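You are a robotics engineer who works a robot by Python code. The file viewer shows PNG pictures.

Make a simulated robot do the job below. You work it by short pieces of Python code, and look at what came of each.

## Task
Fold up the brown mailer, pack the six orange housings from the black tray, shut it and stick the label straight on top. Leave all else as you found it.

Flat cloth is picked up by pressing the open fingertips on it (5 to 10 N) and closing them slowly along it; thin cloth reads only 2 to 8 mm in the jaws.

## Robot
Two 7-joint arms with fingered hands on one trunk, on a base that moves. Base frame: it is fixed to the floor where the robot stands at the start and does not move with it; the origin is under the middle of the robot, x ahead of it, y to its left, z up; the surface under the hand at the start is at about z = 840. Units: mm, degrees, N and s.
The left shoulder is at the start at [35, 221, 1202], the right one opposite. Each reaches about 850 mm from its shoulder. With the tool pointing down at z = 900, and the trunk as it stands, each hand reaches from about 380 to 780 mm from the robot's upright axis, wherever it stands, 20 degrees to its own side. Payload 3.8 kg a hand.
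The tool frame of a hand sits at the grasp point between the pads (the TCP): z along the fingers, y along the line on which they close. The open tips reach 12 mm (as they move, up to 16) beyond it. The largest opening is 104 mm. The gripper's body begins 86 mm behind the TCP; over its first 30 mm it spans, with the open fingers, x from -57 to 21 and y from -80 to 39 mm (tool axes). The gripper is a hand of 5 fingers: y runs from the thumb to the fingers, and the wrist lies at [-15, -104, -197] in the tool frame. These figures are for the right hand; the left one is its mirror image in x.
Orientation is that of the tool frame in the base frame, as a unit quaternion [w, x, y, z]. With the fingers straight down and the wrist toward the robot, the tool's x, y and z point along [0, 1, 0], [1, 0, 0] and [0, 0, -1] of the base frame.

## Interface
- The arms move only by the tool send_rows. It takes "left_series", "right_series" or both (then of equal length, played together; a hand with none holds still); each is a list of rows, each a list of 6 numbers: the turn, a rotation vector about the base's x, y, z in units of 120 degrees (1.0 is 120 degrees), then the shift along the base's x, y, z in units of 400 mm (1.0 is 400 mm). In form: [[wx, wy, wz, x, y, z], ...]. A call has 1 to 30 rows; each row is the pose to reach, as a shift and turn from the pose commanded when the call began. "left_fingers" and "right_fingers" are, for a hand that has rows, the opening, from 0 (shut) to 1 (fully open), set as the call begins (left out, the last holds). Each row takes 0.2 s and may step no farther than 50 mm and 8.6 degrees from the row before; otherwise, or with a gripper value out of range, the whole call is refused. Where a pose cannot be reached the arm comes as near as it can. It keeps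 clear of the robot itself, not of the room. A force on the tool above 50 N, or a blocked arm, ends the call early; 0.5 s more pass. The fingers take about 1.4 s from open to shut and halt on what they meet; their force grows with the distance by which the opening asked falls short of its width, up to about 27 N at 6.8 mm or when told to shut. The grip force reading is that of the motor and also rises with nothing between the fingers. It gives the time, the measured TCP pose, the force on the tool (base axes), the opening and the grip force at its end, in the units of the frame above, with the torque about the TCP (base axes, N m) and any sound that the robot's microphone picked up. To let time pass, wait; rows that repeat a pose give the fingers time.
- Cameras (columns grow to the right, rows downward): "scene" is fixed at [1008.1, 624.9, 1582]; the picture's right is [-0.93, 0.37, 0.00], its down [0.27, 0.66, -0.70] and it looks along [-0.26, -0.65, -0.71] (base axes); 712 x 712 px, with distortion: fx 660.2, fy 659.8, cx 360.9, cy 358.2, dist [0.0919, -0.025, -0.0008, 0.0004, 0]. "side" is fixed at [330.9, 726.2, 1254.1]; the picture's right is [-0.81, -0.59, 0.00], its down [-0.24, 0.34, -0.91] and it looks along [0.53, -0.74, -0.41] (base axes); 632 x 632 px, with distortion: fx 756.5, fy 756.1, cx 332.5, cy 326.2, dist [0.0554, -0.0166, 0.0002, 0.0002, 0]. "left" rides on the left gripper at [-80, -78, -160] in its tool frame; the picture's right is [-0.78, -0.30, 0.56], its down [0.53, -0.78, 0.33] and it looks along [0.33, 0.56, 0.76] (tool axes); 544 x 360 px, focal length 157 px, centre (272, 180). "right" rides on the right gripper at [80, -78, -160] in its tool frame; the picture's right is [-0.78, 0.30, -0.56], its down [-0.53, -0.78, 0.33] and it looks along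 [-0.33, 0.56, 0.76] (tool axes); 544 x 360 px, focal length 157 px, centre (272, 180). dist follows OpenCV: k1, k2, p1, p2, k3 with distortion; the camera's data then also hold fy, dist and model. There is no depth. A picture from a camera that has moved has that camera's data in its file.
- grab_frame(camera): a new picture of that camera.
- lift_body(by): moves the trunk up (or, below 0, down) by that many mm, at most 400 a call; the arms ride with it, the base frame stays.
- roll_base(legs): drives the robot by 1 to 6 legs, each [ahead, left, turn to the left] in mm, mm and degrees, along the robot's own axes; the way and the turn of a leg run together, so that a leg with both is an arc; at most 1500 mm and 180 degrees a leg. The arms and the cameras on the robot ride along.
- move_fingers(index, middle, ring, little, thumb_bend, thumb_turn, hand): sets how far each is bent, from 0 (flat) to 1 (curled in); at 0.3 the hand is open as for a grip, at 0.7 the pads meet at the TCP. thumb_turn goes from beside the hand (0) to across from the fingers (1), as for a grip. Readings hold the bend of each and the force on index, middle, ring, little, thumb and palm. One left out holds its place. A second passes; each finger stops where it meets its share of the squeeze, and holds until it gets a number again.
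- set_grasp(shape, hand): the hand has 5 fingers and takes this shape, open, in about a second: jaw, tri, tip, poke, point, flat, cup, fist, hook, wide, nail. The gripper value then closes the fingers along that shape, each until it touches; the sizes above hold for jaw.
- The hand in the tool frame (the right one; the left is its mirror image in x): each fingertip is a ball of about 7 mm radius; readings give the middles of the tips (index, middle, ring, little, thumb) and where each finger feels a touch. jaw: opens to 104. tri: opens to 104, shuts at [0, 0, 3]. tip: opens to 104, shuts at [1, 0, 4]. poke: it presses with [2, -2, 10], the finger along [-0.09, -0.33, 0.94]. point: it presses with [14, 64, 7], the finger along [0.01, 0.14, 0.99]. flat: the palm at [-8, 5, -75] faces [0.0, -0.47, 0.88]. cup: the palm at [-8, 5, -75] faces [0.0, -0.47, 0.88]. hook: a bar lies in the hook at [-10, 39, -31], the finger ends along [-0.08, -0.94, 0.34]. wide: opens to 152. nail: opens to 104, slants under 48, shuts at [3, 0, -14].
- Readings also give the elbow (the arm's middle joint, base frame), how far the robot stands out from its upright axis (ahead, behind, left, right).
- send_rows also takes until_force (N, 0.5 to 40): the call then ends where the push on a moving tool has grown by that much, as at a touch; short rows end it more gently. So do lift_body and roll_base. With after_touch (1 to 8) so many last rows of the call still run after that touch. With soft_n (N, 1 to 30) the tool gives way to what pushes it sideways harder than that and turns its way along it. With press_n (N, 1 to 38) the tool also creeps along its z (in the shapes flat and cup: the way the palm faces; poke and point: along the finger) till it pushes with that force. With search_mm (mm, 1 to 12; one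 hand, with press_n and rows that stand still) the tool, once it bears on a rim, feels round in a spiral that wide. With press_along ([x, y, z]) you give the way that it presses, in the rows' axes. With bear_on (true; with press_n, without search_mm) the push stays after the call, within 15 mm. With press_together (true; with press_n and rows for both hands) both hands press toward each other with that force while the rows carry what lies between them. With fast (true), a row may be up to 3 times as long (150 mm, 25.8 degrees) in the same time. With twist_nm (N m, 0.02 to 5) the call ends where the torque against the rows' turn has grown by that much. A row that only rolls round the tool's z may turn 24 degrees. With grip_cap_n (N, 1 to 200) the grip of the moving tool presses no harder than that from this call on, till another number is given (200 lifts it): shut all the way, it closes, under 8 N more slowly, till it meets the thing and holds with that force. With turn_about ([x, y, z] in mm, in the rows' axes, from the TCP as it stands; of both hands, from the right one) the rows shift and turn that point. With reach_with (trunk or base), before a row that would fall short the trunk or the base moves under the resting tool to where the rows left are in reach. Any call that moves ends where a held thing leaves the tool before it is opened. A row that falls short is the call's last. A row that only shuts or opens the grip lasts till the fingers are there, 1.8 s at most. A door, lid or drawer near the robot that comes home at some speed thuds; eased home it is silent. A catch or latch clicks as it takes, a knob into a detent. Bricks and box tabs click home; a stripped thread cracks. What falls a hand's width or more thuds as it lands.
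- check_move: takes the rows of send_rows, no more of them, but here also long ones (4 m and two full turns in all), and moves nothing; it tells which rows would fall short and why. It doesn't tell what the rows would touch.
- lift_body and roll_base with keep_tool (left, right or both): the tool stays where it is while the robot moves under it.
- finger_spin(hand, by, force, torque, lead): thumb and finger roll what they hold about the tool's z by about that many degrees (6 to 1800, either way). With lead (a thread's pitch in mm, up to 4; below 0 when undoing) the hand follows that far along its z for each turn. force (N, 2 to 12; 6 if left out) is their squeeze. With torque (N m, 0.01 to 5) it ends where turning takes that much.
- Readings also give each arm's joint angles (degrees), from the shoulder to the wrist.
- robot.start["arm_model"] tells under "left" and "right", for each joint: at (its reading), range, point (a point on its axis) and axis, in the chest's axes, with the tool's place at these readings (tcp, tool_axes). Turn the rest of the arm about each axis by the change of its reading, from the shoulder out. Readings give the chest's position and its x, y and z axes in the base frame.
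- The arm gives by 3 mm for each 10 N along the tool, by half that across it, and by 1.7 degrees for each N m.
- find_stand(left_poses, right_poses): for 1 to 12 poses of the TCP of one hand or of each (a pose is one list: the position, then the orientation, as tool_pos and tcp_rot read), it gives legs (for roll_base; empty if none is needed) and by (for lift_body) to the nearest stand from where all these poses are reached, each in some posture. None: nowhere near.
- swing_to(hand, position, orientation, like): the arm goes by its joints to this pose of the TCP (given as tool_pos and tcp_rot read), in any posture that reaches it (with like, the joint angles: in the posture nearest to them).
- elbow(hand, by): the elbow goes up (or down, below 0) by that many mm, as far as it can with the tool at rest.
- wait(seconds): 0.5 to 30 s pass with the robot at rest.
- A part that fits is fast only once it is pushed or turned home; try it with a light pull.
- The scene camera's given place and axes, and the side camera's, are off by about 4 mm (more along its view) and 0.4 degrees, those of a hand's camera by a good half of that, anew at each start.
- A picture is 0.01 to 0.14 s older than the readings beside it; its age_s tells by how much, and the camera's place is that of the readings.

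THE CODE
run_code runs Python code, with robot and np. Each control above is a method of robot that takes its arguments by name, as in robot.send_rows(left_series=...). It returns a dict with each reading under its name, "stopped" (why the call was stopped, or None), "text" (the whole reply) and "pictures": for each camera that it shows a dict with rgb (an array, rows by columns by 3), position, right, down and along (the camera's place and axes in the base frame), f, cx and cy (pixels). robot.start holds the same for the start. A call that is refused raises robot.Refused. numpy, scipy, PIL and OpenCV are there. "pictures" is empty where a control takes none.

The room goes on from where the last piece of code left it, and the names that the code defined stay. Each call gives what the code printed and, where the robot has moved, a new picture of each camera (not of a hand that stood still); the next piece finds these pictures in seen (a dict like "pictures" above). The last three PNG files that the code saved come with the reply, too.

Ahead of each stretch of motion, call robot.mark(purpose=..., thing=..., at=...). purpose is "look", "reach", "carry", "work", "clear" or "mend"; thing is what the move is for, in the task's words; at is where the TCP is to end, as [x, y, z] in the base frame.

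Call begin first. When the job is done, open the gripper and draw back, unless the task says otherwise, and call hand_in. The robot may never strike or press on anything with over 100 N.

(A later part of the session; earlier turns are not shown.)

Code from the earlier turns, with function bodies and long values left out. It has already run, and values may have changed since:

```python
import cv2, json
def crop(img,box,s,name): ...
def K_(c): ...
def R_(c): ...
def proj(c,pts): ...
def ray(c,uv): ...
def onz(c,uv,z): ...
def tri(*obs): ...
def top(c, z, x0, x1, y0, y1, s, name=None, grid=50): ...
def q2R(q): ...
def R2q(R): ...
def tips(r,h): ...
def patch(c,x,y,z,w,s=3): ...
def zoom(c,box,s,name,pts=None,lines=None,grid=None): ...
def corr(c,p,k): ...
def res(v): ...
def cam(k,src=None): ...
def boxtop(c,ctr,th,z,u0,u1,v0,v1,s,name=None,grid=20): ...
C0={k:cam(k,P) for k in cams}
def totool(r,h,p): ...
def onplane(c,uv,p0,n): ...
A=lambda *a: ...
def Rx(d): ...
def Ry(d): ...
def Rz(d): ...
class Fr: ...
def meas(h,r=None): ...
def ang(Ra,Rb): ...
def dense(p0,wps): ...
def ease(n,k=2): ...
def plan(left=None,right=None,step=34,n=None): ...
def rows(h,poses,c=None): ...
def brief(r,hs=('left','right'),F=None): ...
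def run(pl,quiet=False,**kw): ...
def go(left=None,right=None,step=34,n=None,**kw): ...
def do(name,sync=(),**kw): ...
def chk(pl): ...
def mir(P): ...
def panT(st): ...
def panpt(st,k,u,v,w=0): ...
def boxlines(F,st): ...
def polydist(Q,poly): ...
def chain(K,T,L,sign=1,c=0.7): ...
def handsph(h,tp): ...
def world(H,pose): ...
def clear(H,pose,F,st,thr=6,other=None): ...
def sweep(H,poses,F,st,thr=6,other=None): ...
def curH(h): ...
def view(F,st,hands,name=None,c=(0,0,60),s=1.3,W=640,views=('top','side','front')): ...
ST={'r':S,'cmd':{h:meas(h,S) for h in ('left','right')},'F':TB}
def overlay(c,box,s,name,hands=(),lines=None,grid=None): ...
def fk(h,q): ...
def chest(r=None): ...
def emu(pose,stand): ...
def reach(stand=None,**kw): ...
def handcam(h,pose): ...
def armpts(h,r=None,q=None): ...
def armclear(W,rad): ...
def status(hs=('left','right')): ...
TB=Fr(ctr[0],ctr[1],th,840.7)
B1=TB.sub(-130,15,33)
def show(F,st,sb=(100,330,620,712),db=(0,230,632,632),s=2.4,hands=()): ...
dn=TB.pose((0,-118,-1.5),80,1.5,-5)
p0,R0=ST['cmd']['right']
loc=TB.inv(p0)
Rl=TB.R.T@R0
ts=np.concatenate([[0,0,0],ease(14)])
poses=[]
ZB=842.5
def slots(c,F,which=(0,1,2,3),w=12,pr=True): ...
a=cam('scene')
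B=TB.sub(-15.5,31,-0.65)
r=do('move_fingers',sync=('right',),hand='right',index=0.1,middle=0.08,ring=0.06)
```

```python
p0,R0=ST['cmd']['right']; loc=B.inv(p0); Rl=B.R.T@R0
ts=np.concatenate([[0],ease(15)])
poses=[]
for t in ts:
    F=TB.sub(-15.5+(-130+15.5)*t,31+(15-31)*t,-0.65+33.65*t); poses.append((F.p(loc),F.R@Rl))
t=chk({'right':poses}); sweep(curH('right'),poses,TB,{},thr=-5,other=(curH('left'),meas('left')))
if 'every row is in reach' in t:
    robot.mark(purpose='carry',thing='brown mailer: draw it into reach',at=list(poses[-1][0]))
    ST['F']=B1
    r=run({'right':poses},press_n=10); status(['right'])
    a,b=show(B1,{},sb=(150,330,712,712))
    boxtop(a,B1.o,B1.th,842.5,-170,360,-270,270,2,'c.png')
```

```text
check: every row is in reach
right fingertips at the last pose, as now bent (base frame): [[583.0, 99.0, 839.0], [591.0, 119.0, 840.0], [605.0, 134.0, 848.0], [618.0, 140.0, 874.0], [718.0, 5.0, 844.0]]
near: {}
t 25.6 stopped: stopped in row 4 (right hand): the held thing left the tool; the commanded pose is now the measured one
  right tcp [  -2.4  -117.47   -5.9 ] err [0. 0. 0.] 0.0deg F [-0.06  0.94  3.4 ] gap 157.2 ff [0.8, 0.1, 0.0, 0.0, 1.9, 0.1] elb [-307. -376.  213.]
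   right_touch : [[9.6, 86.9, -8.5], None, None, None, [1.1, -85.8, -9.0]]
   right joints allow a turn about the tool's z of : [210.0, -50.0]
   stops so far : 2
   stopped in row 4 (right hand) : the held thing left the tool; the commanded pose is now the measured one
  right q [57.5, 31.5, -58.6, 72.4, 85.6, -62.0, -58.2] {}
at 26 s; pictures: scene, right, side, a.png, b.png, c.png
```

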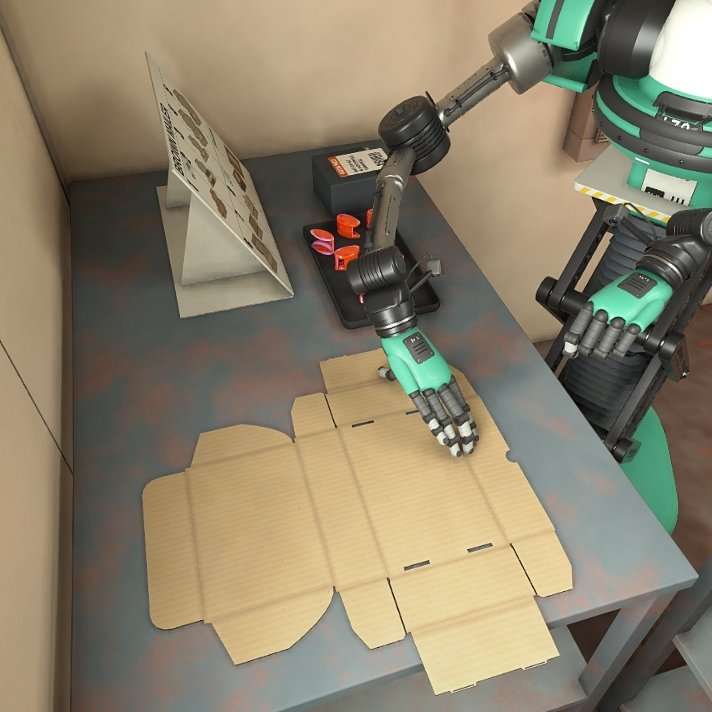

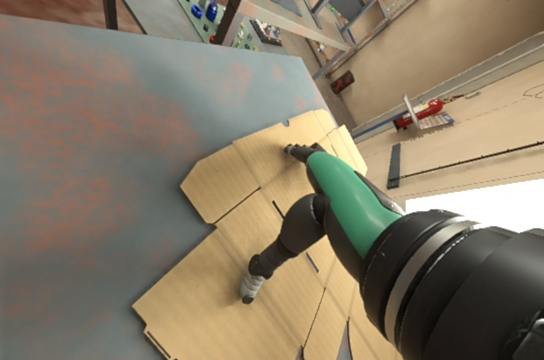

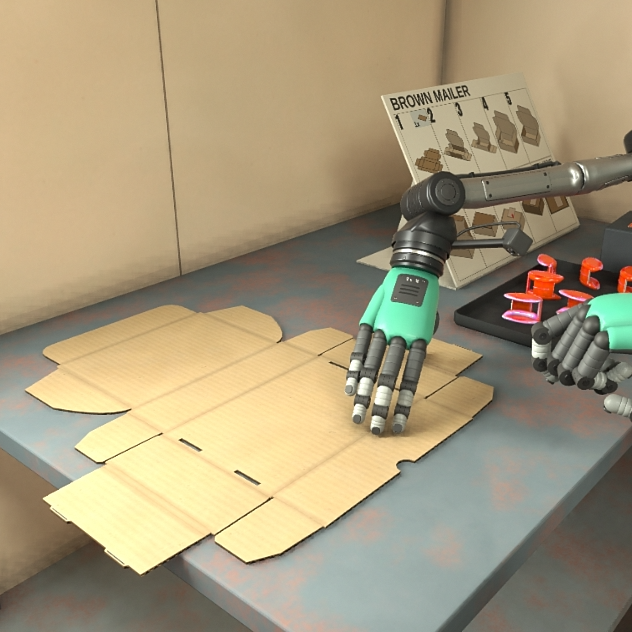

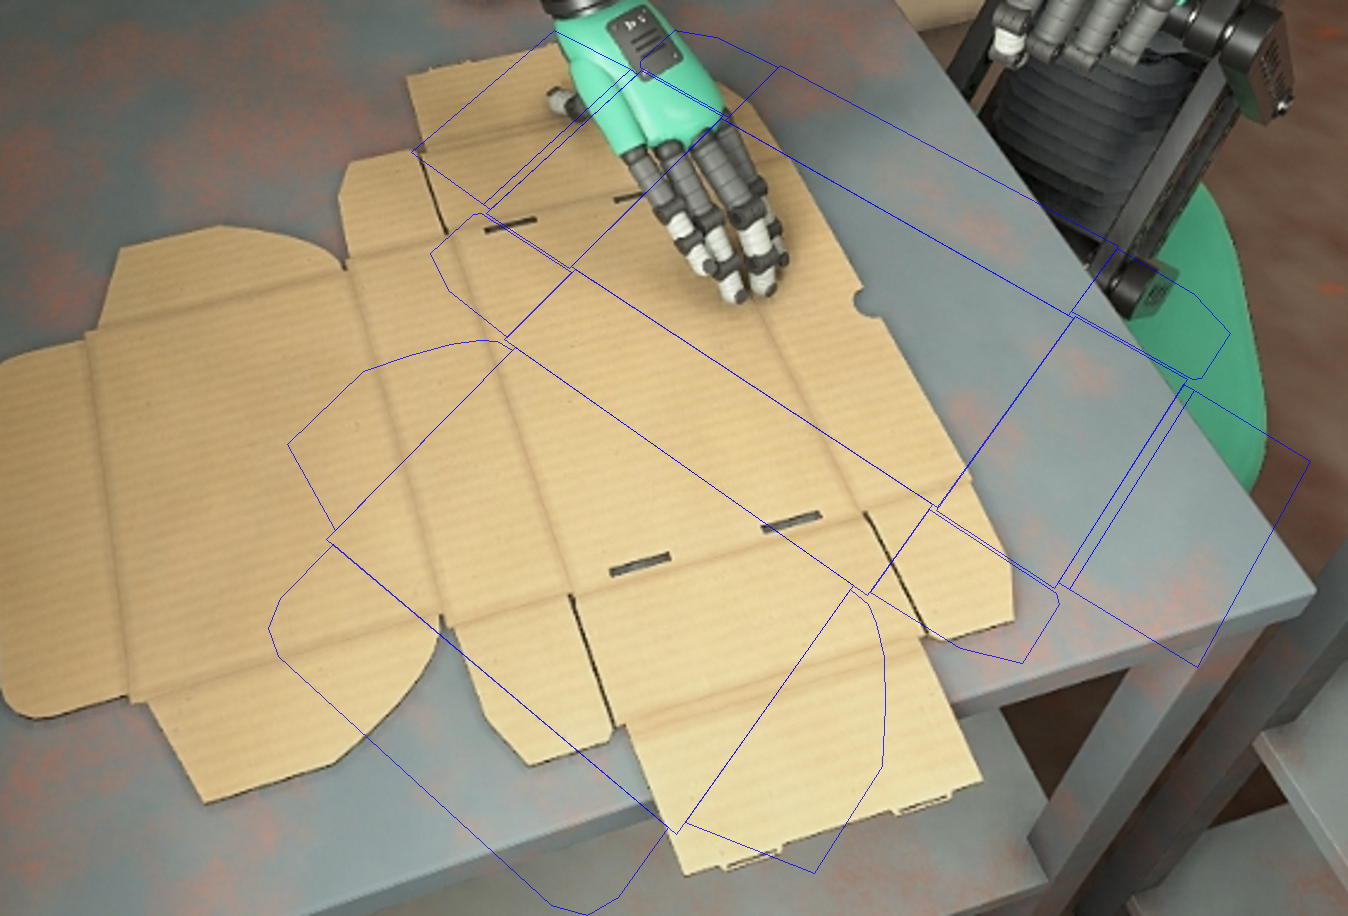

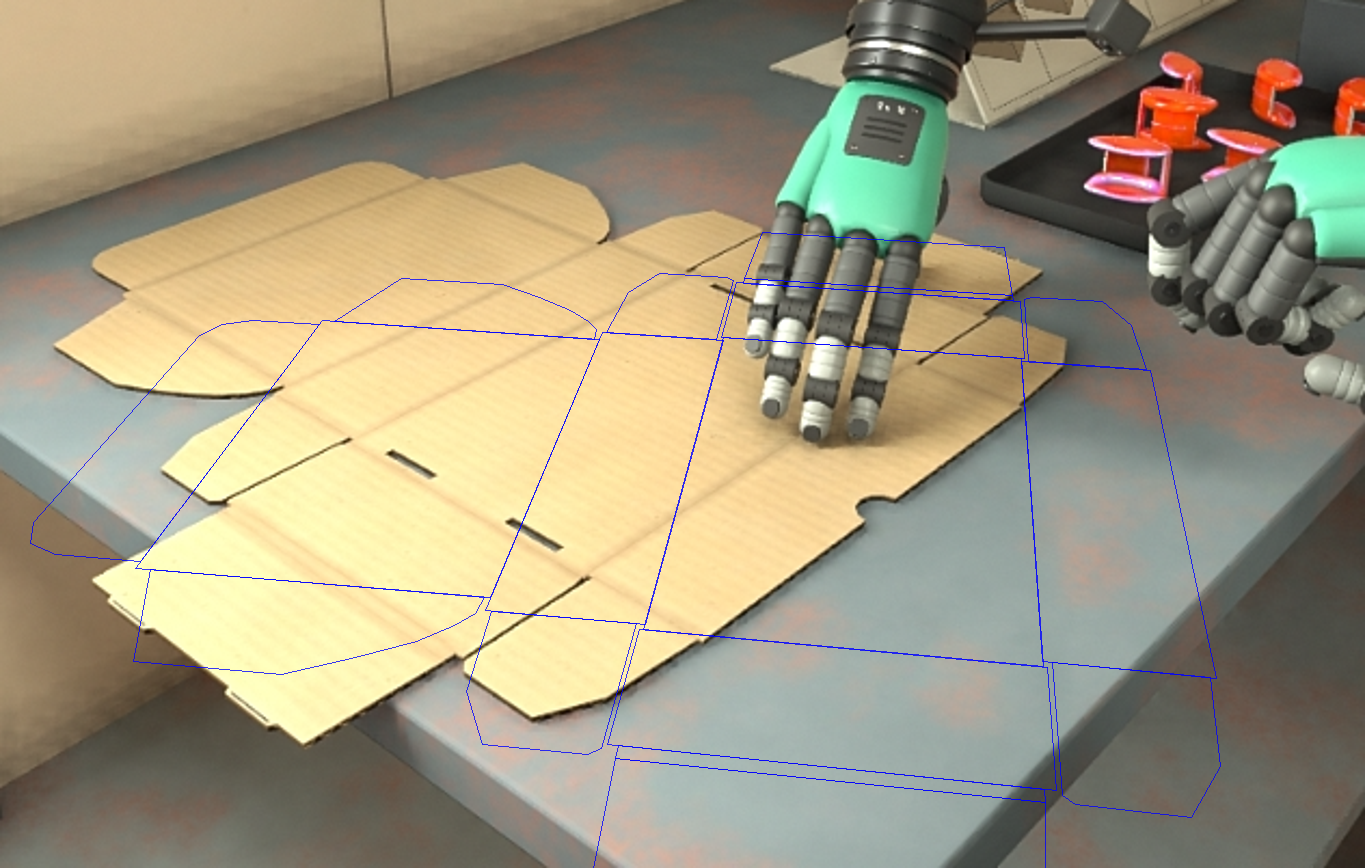

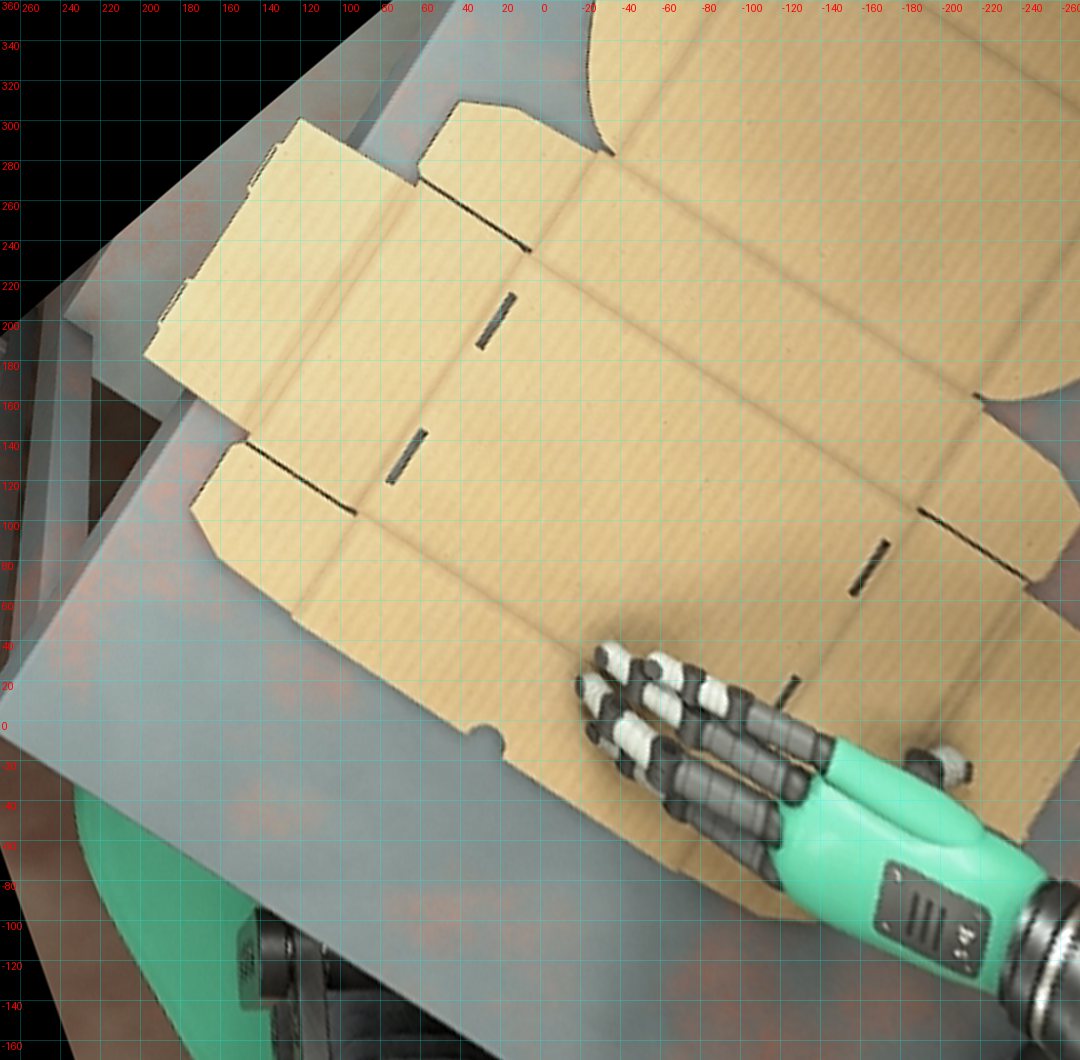

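```python
B=slots(cam('scene'),B); print(B, ST['r']['right_fingertips'])
p0,R0=meas('right'); ST['cmd']['right']=(p0,R0)
R1=R0@Rx(-0.9)   # about tool x: fingers side down
print((R1-R0)@A(0,85,0))
if ((R1-R0)@A(0,85,0))[2]>0: R1=R0@Rx(0.9)
robot.mark(purpose='carry',thing='brown mailer: draw it into reach',at=list(B1.p(B.inv(p0))))
ST['F']=B
r=run({'right':[(p0,R1)]*3},press_n=9,bear_on=True)
ff=r['right_finger forces']
if ff[0]>2.5 and ff[4]>2.5:
    p0,R0=ST['cmd']['right']; loc=B.inv(p0); Rl=B.R.T@R0; b0=TB.inv(B.o); t0=B.th-TB.th
    poses=[]
    for t in ease(15):
        F=TB.sub(b0[0]+(-130-b0[0])*t,b0[1]+(15-b0[1])*t,t0+(33-t0)*t); poses.append((F.p(loc),F.R@Rl))
    ST['F']=B1
    r=run({'right':poses},press_n=9,bear_on=True); status(['right'])
    a,b=show(B1,{},sb=(150,330,712,712))
    boxtop(a,B1.o,B1.th,842.5,-170,360,-270,270,2,'c.png')
```

```text
slots [[39.8, 111.7], [-41.7, 111.5], [40.1, -112.3]]
Fr(755.9,191.6,-5.41,840.7) [[8.8, 86.9, -14.7], [-11.2, 95.2, -13.3], [-32.1, 91.5, -16.7], [-46.1, 77.7, -38.0], [1.7, -84.8, -15.9]]
[-0.1  -0.06  1.33]
t 26.8 stopped: None
  right tcp [ -49.39 -117.06   -6.9 ] err [0. 0. 0.] 0.0deg F [-0.4  -0.04  6.9 ] gap 159.1 ff [1.1, 2.2, 0.1, 0.0, 3.2, 0.1] elb [-162. -501.  213.]
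   left_mean force : [0.07, 0.15, -0.25]
   right_mean force : [-0.19, -0.82, 6.11]
   right_still pressing with : 9
   right_touch : [[11.3, 89.2, -10.2], [-10.1, 96.3, -8.2], None, None, [0.9, -85.6, -9.9]]
   right joints allow a turn about the tool's z of : [200.0, -50.0]
   stops so far : 2
at 27 s; pictures: scene, side
```

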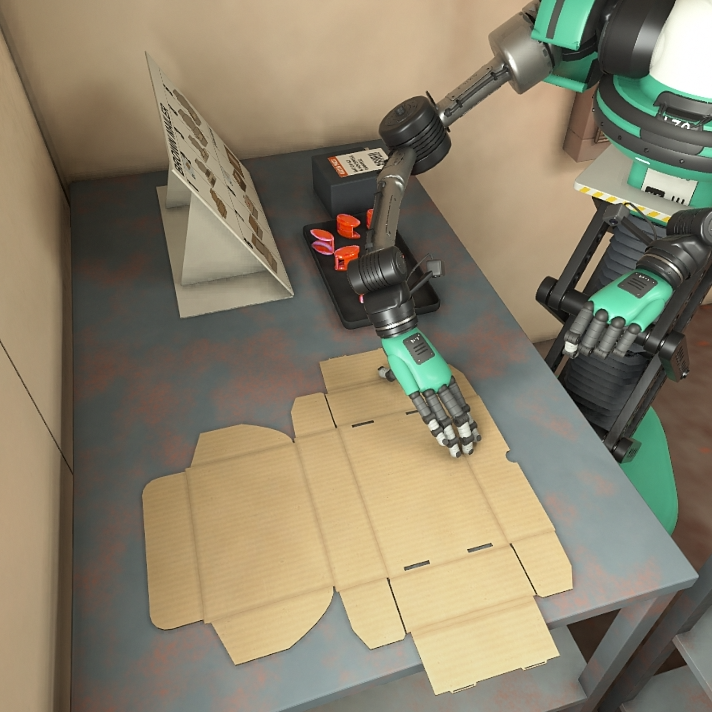

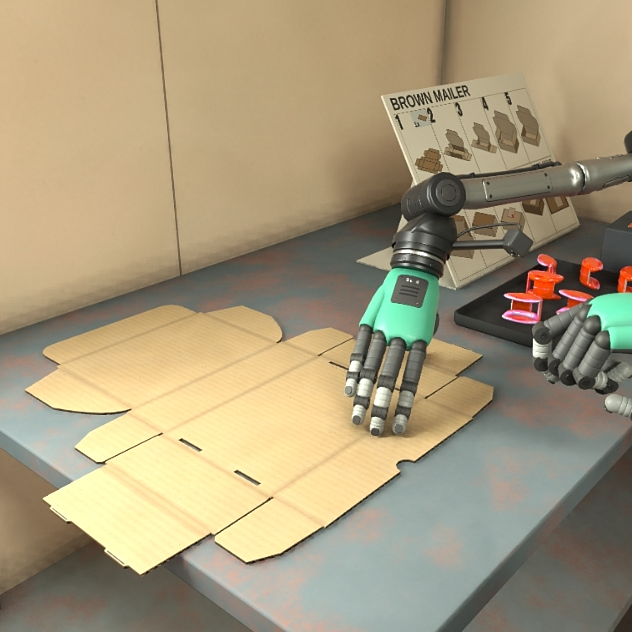

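```python
p0,R0=ST['cmd']['right']; loc=B.inv(p0); Rl=B.R.T@R0; b0=TB.inv(B.o); t0=B.th-TB.th
poses=[]
for t in ease(15):
    F=TB.sub(b0[0]+(-130-b0[0])*t,b0[1]+(15-b0[1])*t,t0+(33-t0)*t); poses.append((F.p(loc),F.R@Rl))
ST['F']=B1
r=run({'right':poses},press_n=9,bear_on=True); status(['right'])
a,b=show(B1,{},sb=(150,330,712,712))
boxtop(a,B1.o,B1.th,842.5,-170,360,-270,270,2,'c.png')
```

```text
t 30.1 stopped: stopped in row 15 (right hand): the held thing left the tool; the commanded pose is now the measured one
  right tcp [ -44.   -118.67   -7.9 ] err [0. 0. 0.] 0.0deg F [-1.22 -0.37  2.8 ] gap 156.3 ff [0.7, 0.1, 0.0, 0.0, 1.7, 0.1] elb [-306. -365.  217.]
   right_touch : [[8.8, 85.5, -7.2], None, None, None, [1.8, -84.9, -8.8]]
   right joints allow a turn about the tool's z of : [200.0, -100.0]
   stops so far : 2
   stopped in row 15 (right hand) : the held thing left the tool; the commanded pose is now the measured one
  right q [58.8, 29.1, -58.8, 68.8, 92.9, -78.3, -85.6] {}
at 30 s; pictures: scene, right, side, a.png, b.png, c.png
```

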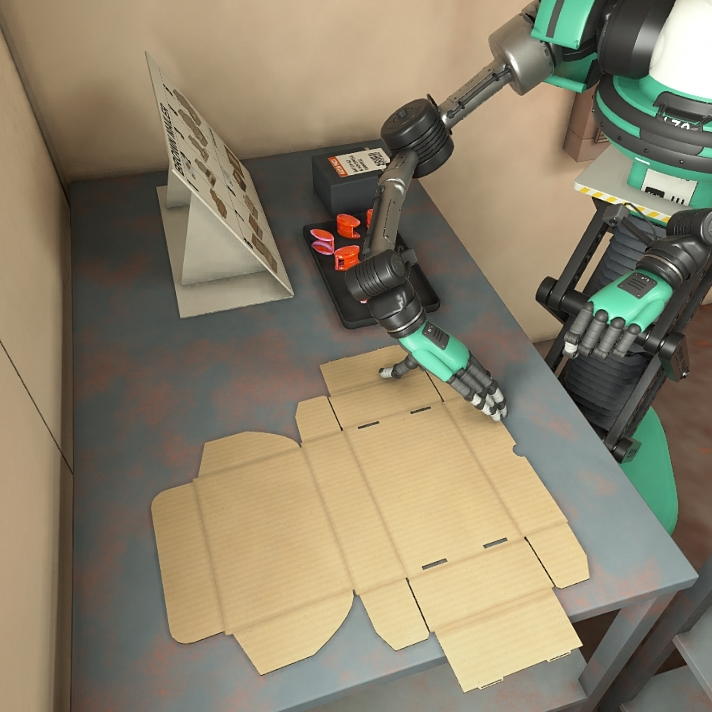

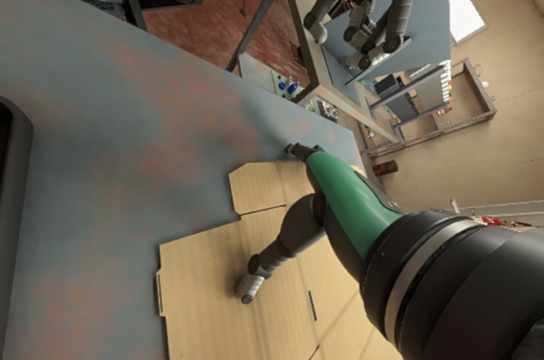

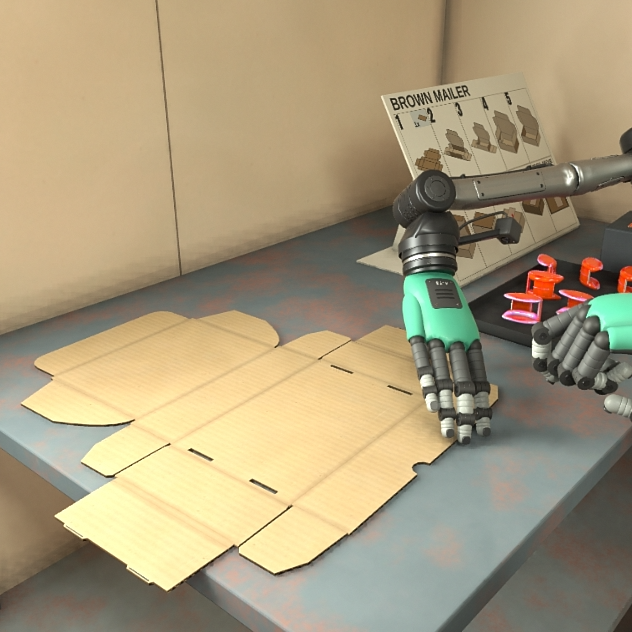

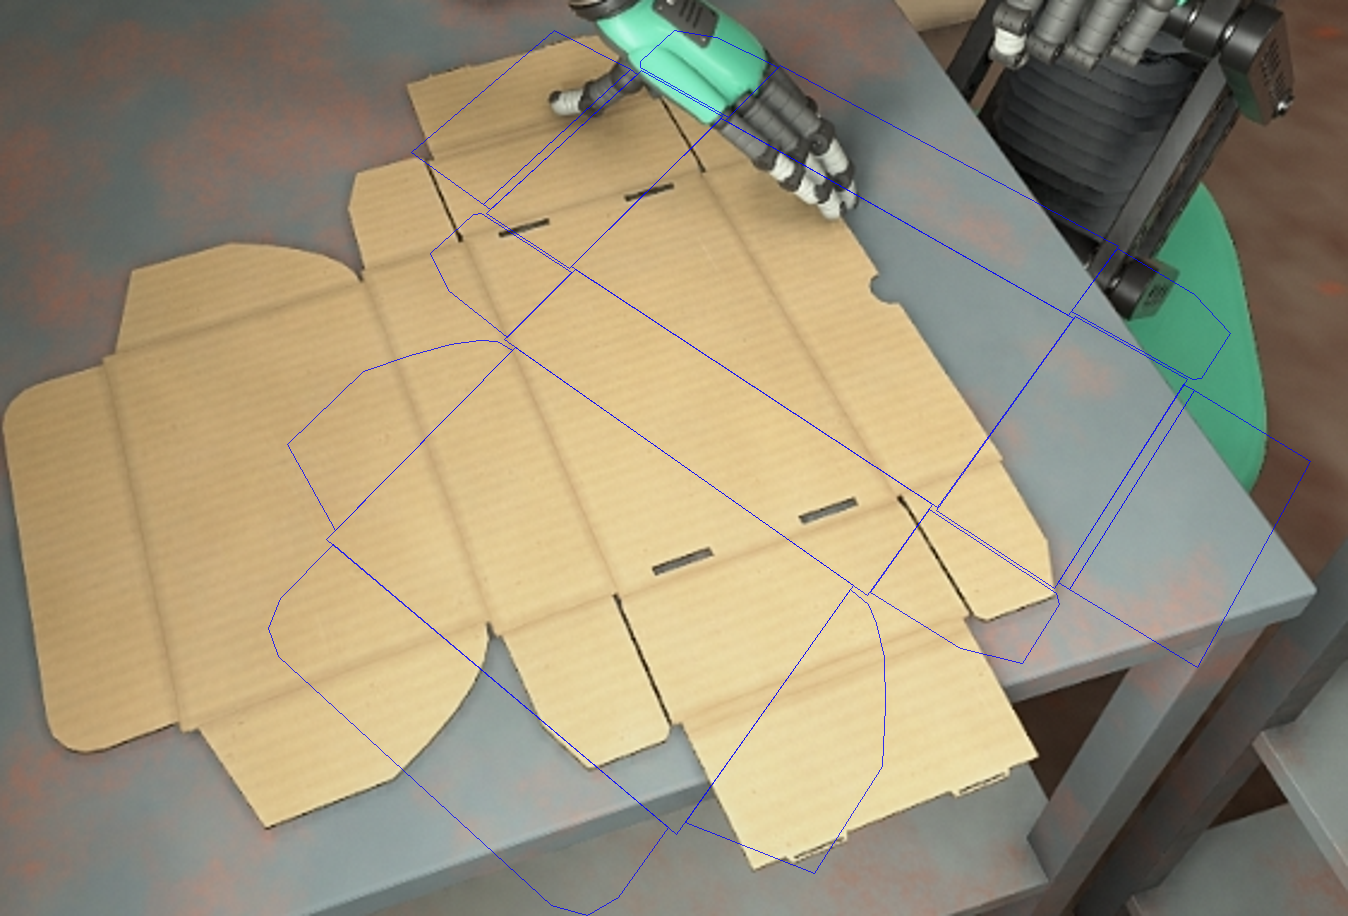

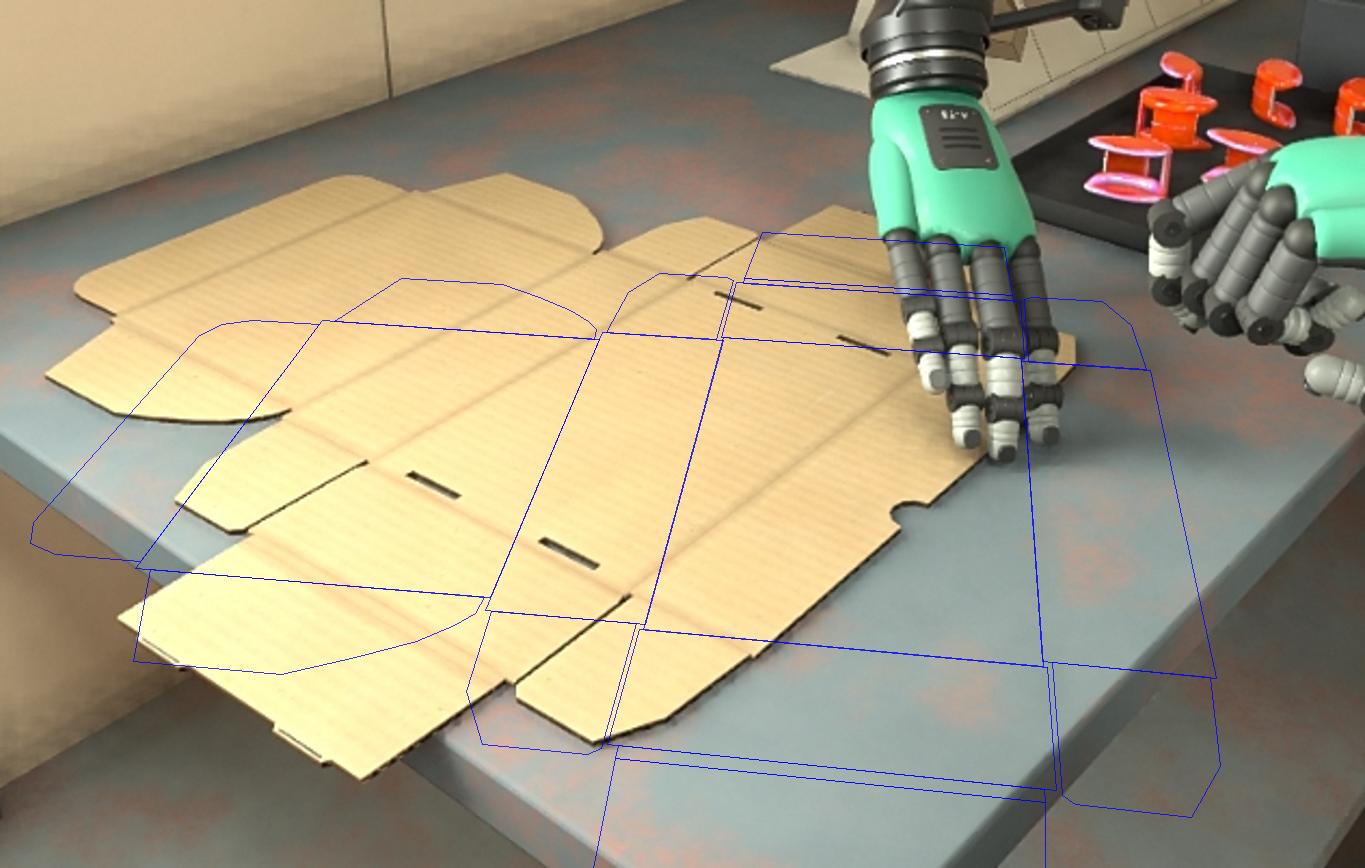

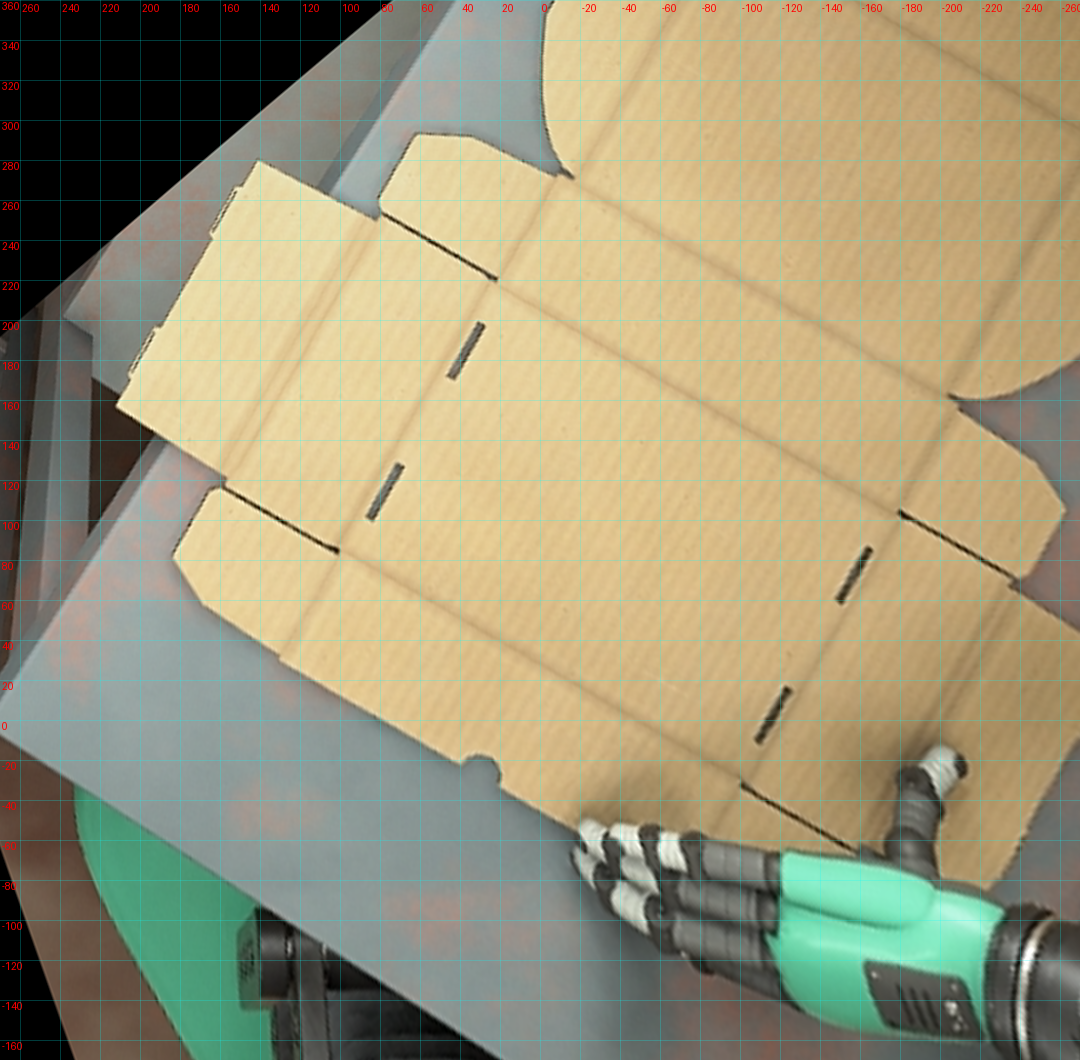

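```python
a=cam('scene')
B=slots(a,TB.sub(-29,33,4)); B=slots(a,B); print(B,TB.inv(B.o),B.th-TB.th)
p0,R0=meas('right'); ST['cmd']['right']=(p0,R0)
tt=A(1.8,-85,-9); pt=p0+R0@tt; print('thumb in B',B.inv(pt),'in B1',B1.inv(pt))
yaw=np.degrees(np.arctan2(*(B.R.T@R0[:,1])[[1,0]])); print('yaw',yaw,'tilt',R0[2])
def piv(dy,dp,up): R=Rz(dy)@R0@Rx(dp); return (pt+A(0,0,up)-R@tt,R)
dy=82-yaw
pl=plan(right=[piv(dy*.15,-3,6),piv(dy*.8,-2,8),piv(dy,2.6,9)],step=30)
sweep(curH('right'),pl['right'],B,{},thr=1)
print(B.inv(A(ST['r']['right_fingertips'])@pl['right'][-1][1].T+pl['right'][-1][0]))
robot.mark(purpose='mend',thing='brown mailer: take hold on the base',at=list(pl['right'][-1][0]))
ST['F']=B
r=run(pl); ST['cmd']['right']=meas('right'); print(B.inv(tips(r,'right')))
r=run({'right':[ST['cmd']['right']]*5},press_n=10,bear_on=True); print(B.inv(tips(r,'right')))
```

```text
slots [[41.6, 111.0], [-39.7, 112.5], [37.6, -112.9], [-43.6, -111.5]]
slots [[40.7, 112.0], [-40.7, 112.0], [40.6, -112.0], [-40.6, -112.0]]
Fr(742.4,194.7,-1.85,840.7) [-29.99  32.69   0.  ] 2.9872311276200874
thumb in B [ -15.11 -192.67    1.38] in B1 [ -15.95 -198.9     1.38]
yaw 141.06136177587487 tilt [-0.09 -0.01 -1.  ]
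near: {'indexD-base': (-3.0, 11), 'middleD-base': (-1.7, 11), 'indexD-table': (-1.2, 11), 'middleD-table': (0.1, 11)}
[[   2.67  -22.36    5.84]
 [  27.41  -15.77    7.06]
 [  42.93  -22.41   12.24]
 [  52.92  -36.62   35.44]
 [ -16.53 -192.09   17.56]]
t 33.1 stopped: None
  right tcp [   0.28 -108.34   -0.9 ] err [0.67 1.14 1.83] 1.1deg F [-1.42  0.55  4.4 ] gap 154.4 ff [0.1, 4.6, 0.1, 0.0, 0.0, 0.1] elb [-178. -492.  218.]
   right_touch : [None, [-11.3, 96.7, -5.0], None, None, None]
   right joints allow a turn about the tool's z of : [140.0, -50.0]
   stops so far : 2
[[   5.24  -23.89    9.9 ]
 [  24.51  -15.25    6.79]
 [  43.56  -21.56   15.78]
 [  53.52  -36.21   38.72]
 [ -13.   -191.53   18.16]]
t 34.6 stopped: None
  right tcp [  -0.   -108.85   -3.5 ] err [0. 0. 0.] 0.0deg F [-1.36 -1.24  7.8 ] gap 154.4 ff [0.0, 7.6, 0.0, 0.0, 0.1, 0.0] elb [-180. -492.  218.]
   left_mean force : [-0.14, -0.09, 0.26]
   right_mean force : [-0.39, -0.64, 7.09]
   right_still pressing with : 10
   right_touch : [None, [-11.9, 95.5, -5.0], None, None, None]
   right joints allow a turn about the tool's z of : [140.0, -50.0]
   stops so far : 2
[[   4.81  -24.55    8.48]
 [  25.8   -14.69    5.44]
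 [  43.09  -22.27   14.65]
 [  52.91  -37.23   37.46]
 [ -13.34 -192.3    14.33]]
at 35 s; pictures: scene, right, side
```

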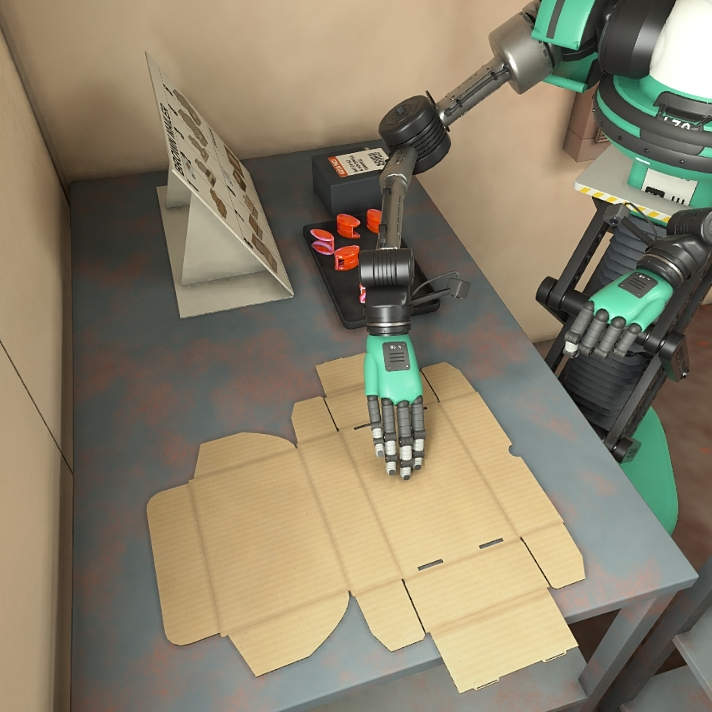

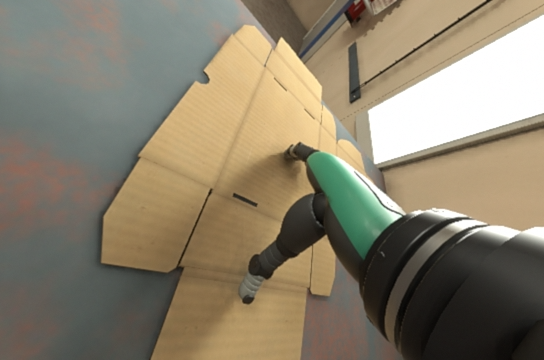

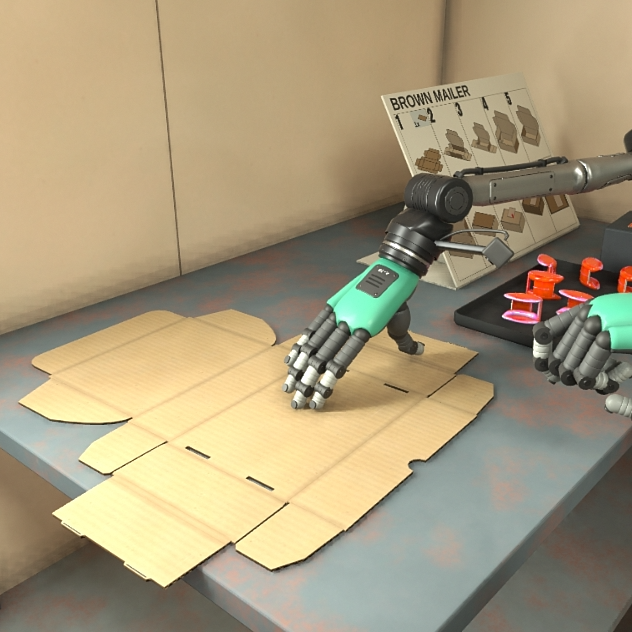

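```python
B=slots(cam('scene'),B); print(B,TB.inv(B.o),B.th-TB.th, ST['r']['right_fingertips'])
p0,R0=ST['cmd']['right']; tm=A(-11.9,95.5,-5); pm=p0+R0@tm
R1=R0@Rx(-2.6); p1=pm-R1@tm
robot.mark(purpose='carry',thing='brown mailer: turn it square to the robot',at=list(B1.p(B.inv(p1))))
r=run({'right':[(p1,R1)]*3},press_n=11,bear_on=True)
ff=r['right_finger forces']
if sum(ff[:3])>5.5 and 1.0<ff[4]<4.2:
    p0,R0=ST['cmd']['right']; loc=B.inv(p0); Rl=B.R.T@R0; b0=TB.inv(B.o); t0=B.th-TB.th
    poses=[]
    for t in ease(14):
        F=TB.sub(b0[0]+(-130-b0[0])*t,b0[1]+(15-b0[1])*t,t0+(34-t0)*t); poses.append((F.p(loc),F.R@Rl))
    ST['F']=B1
    r=run({'right':poses},press_n=11,bear_on=True); status(['right'])
    a,b=show(B1,{},sb=(150,330,712,712))
    boxtop(a,B1.o,B1.th,842.5,-170,360,-270,270,2,'c.png')
```

```text
slots [[45.5, 111.1], [-35.6, 110.8]]
Fr(747.7,193.9,-1.66,840.7) [-24.65  32.34   0.  ] 3.1789131531658916 [[5.9, 83.9, -14.1], [-13.1, 96.7, -9.4], [-32.1, 91.5, -16.7], [-46.1, 77.7, -38.0], [-0.3, -84.8, -16.4]]
t 35.9 stopped: None
  right tcp [   3.09 -108.45   -6.1 ] err [0. 0. 0.] 0.0deg F [-1.4  -0.15 11.5 ] gap 154.3 ff [0.6, 6.5, 0.0, 0.0, 4.6, 0.0] elb [-183. -499.  211.]
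   left_mean force : [0.06, -0.15, 0.05]
   right_mean force : [-0.14, -0.61, 10.42]
   right_still pressing with : 11
   right_touch : [[6.2, 83.9, -8.1], [-9.7, 96.2, -5.6], None, None, [1.1, -83.8, -9.3]]
   right joints allow a turn about the tool's z of : [140.0, -50.0]
   stops so far : 2
at 36 s; pictures: scene, right, side
```

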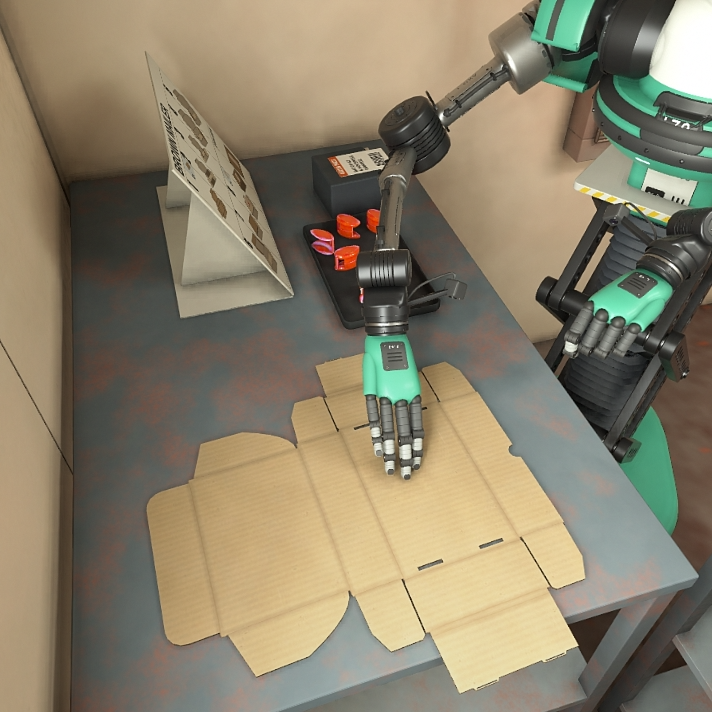

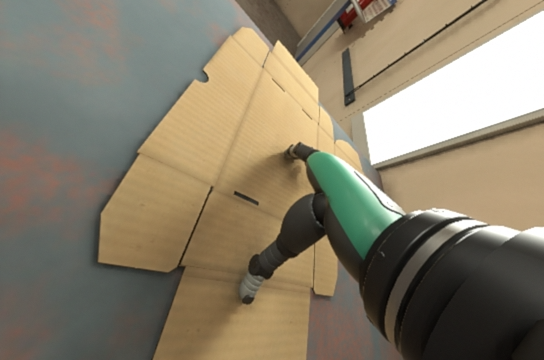

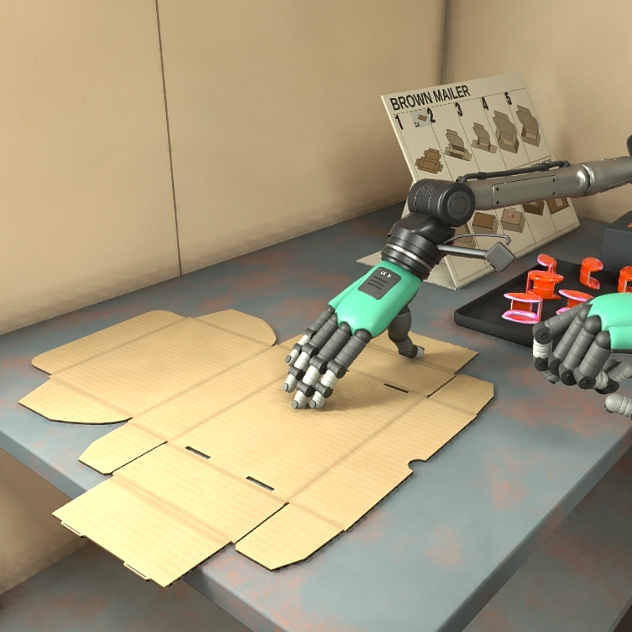

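```python
p0,R0=ST['cmd']['right']; pm=p0+R0@tm; R0=R0@Rx(0.6); p0=pm-R0@tm
loc=B.inv(p0); Rl=B.R.T@R0; b0=TB.inv(B.o); t0=B.th-TB.th
poses=[]
for t in np.concatenate([[0],ease(14)]):
    F=TB.sub(b0[0]+(-130-b0[0])*t,b0[1]+(15-b0[1])*t,t0+(34-t0)*t); poses.append((F.p(loc),F.R@Rl))
ST['F']=B1
r=run({'right':poses},press_n=11,bear_on=True); status(['right'])
a,b=show(B1,{},sb=(150,330,712,712))
boxtop(a,B1.o,B1.th,842.5,-170,360,-270,270,2,'c.png')
```

```text
t 39.4 stopped: None
  right tcp [  -3.63 -107.05   -6.7 ] err [0. 0. 0.] 0.0deg F [-3.13 -1.39 12.1 ] gap 155.0 ff [2.3, 7.7, 0.0, 0.0, 1.9, 0.1] elb [-309. -370.  208.]
   right_still pressing with : 11
   right_touch : [[5.3, 84.4, -8.1], [-13.1, 95.5, -7.2], None, None, [0.8, -85.0, -10.8]]
   right joints allow a turn about the tool's z of : [200.0, -50.0]
   stops so far : 2
  right q [56.8, 29.7, -57.3, 71.9, 83.8, -62.6, -58.8] {}
at 39 s; pictures: scene, right, side, a.png, b.png, c.png
```

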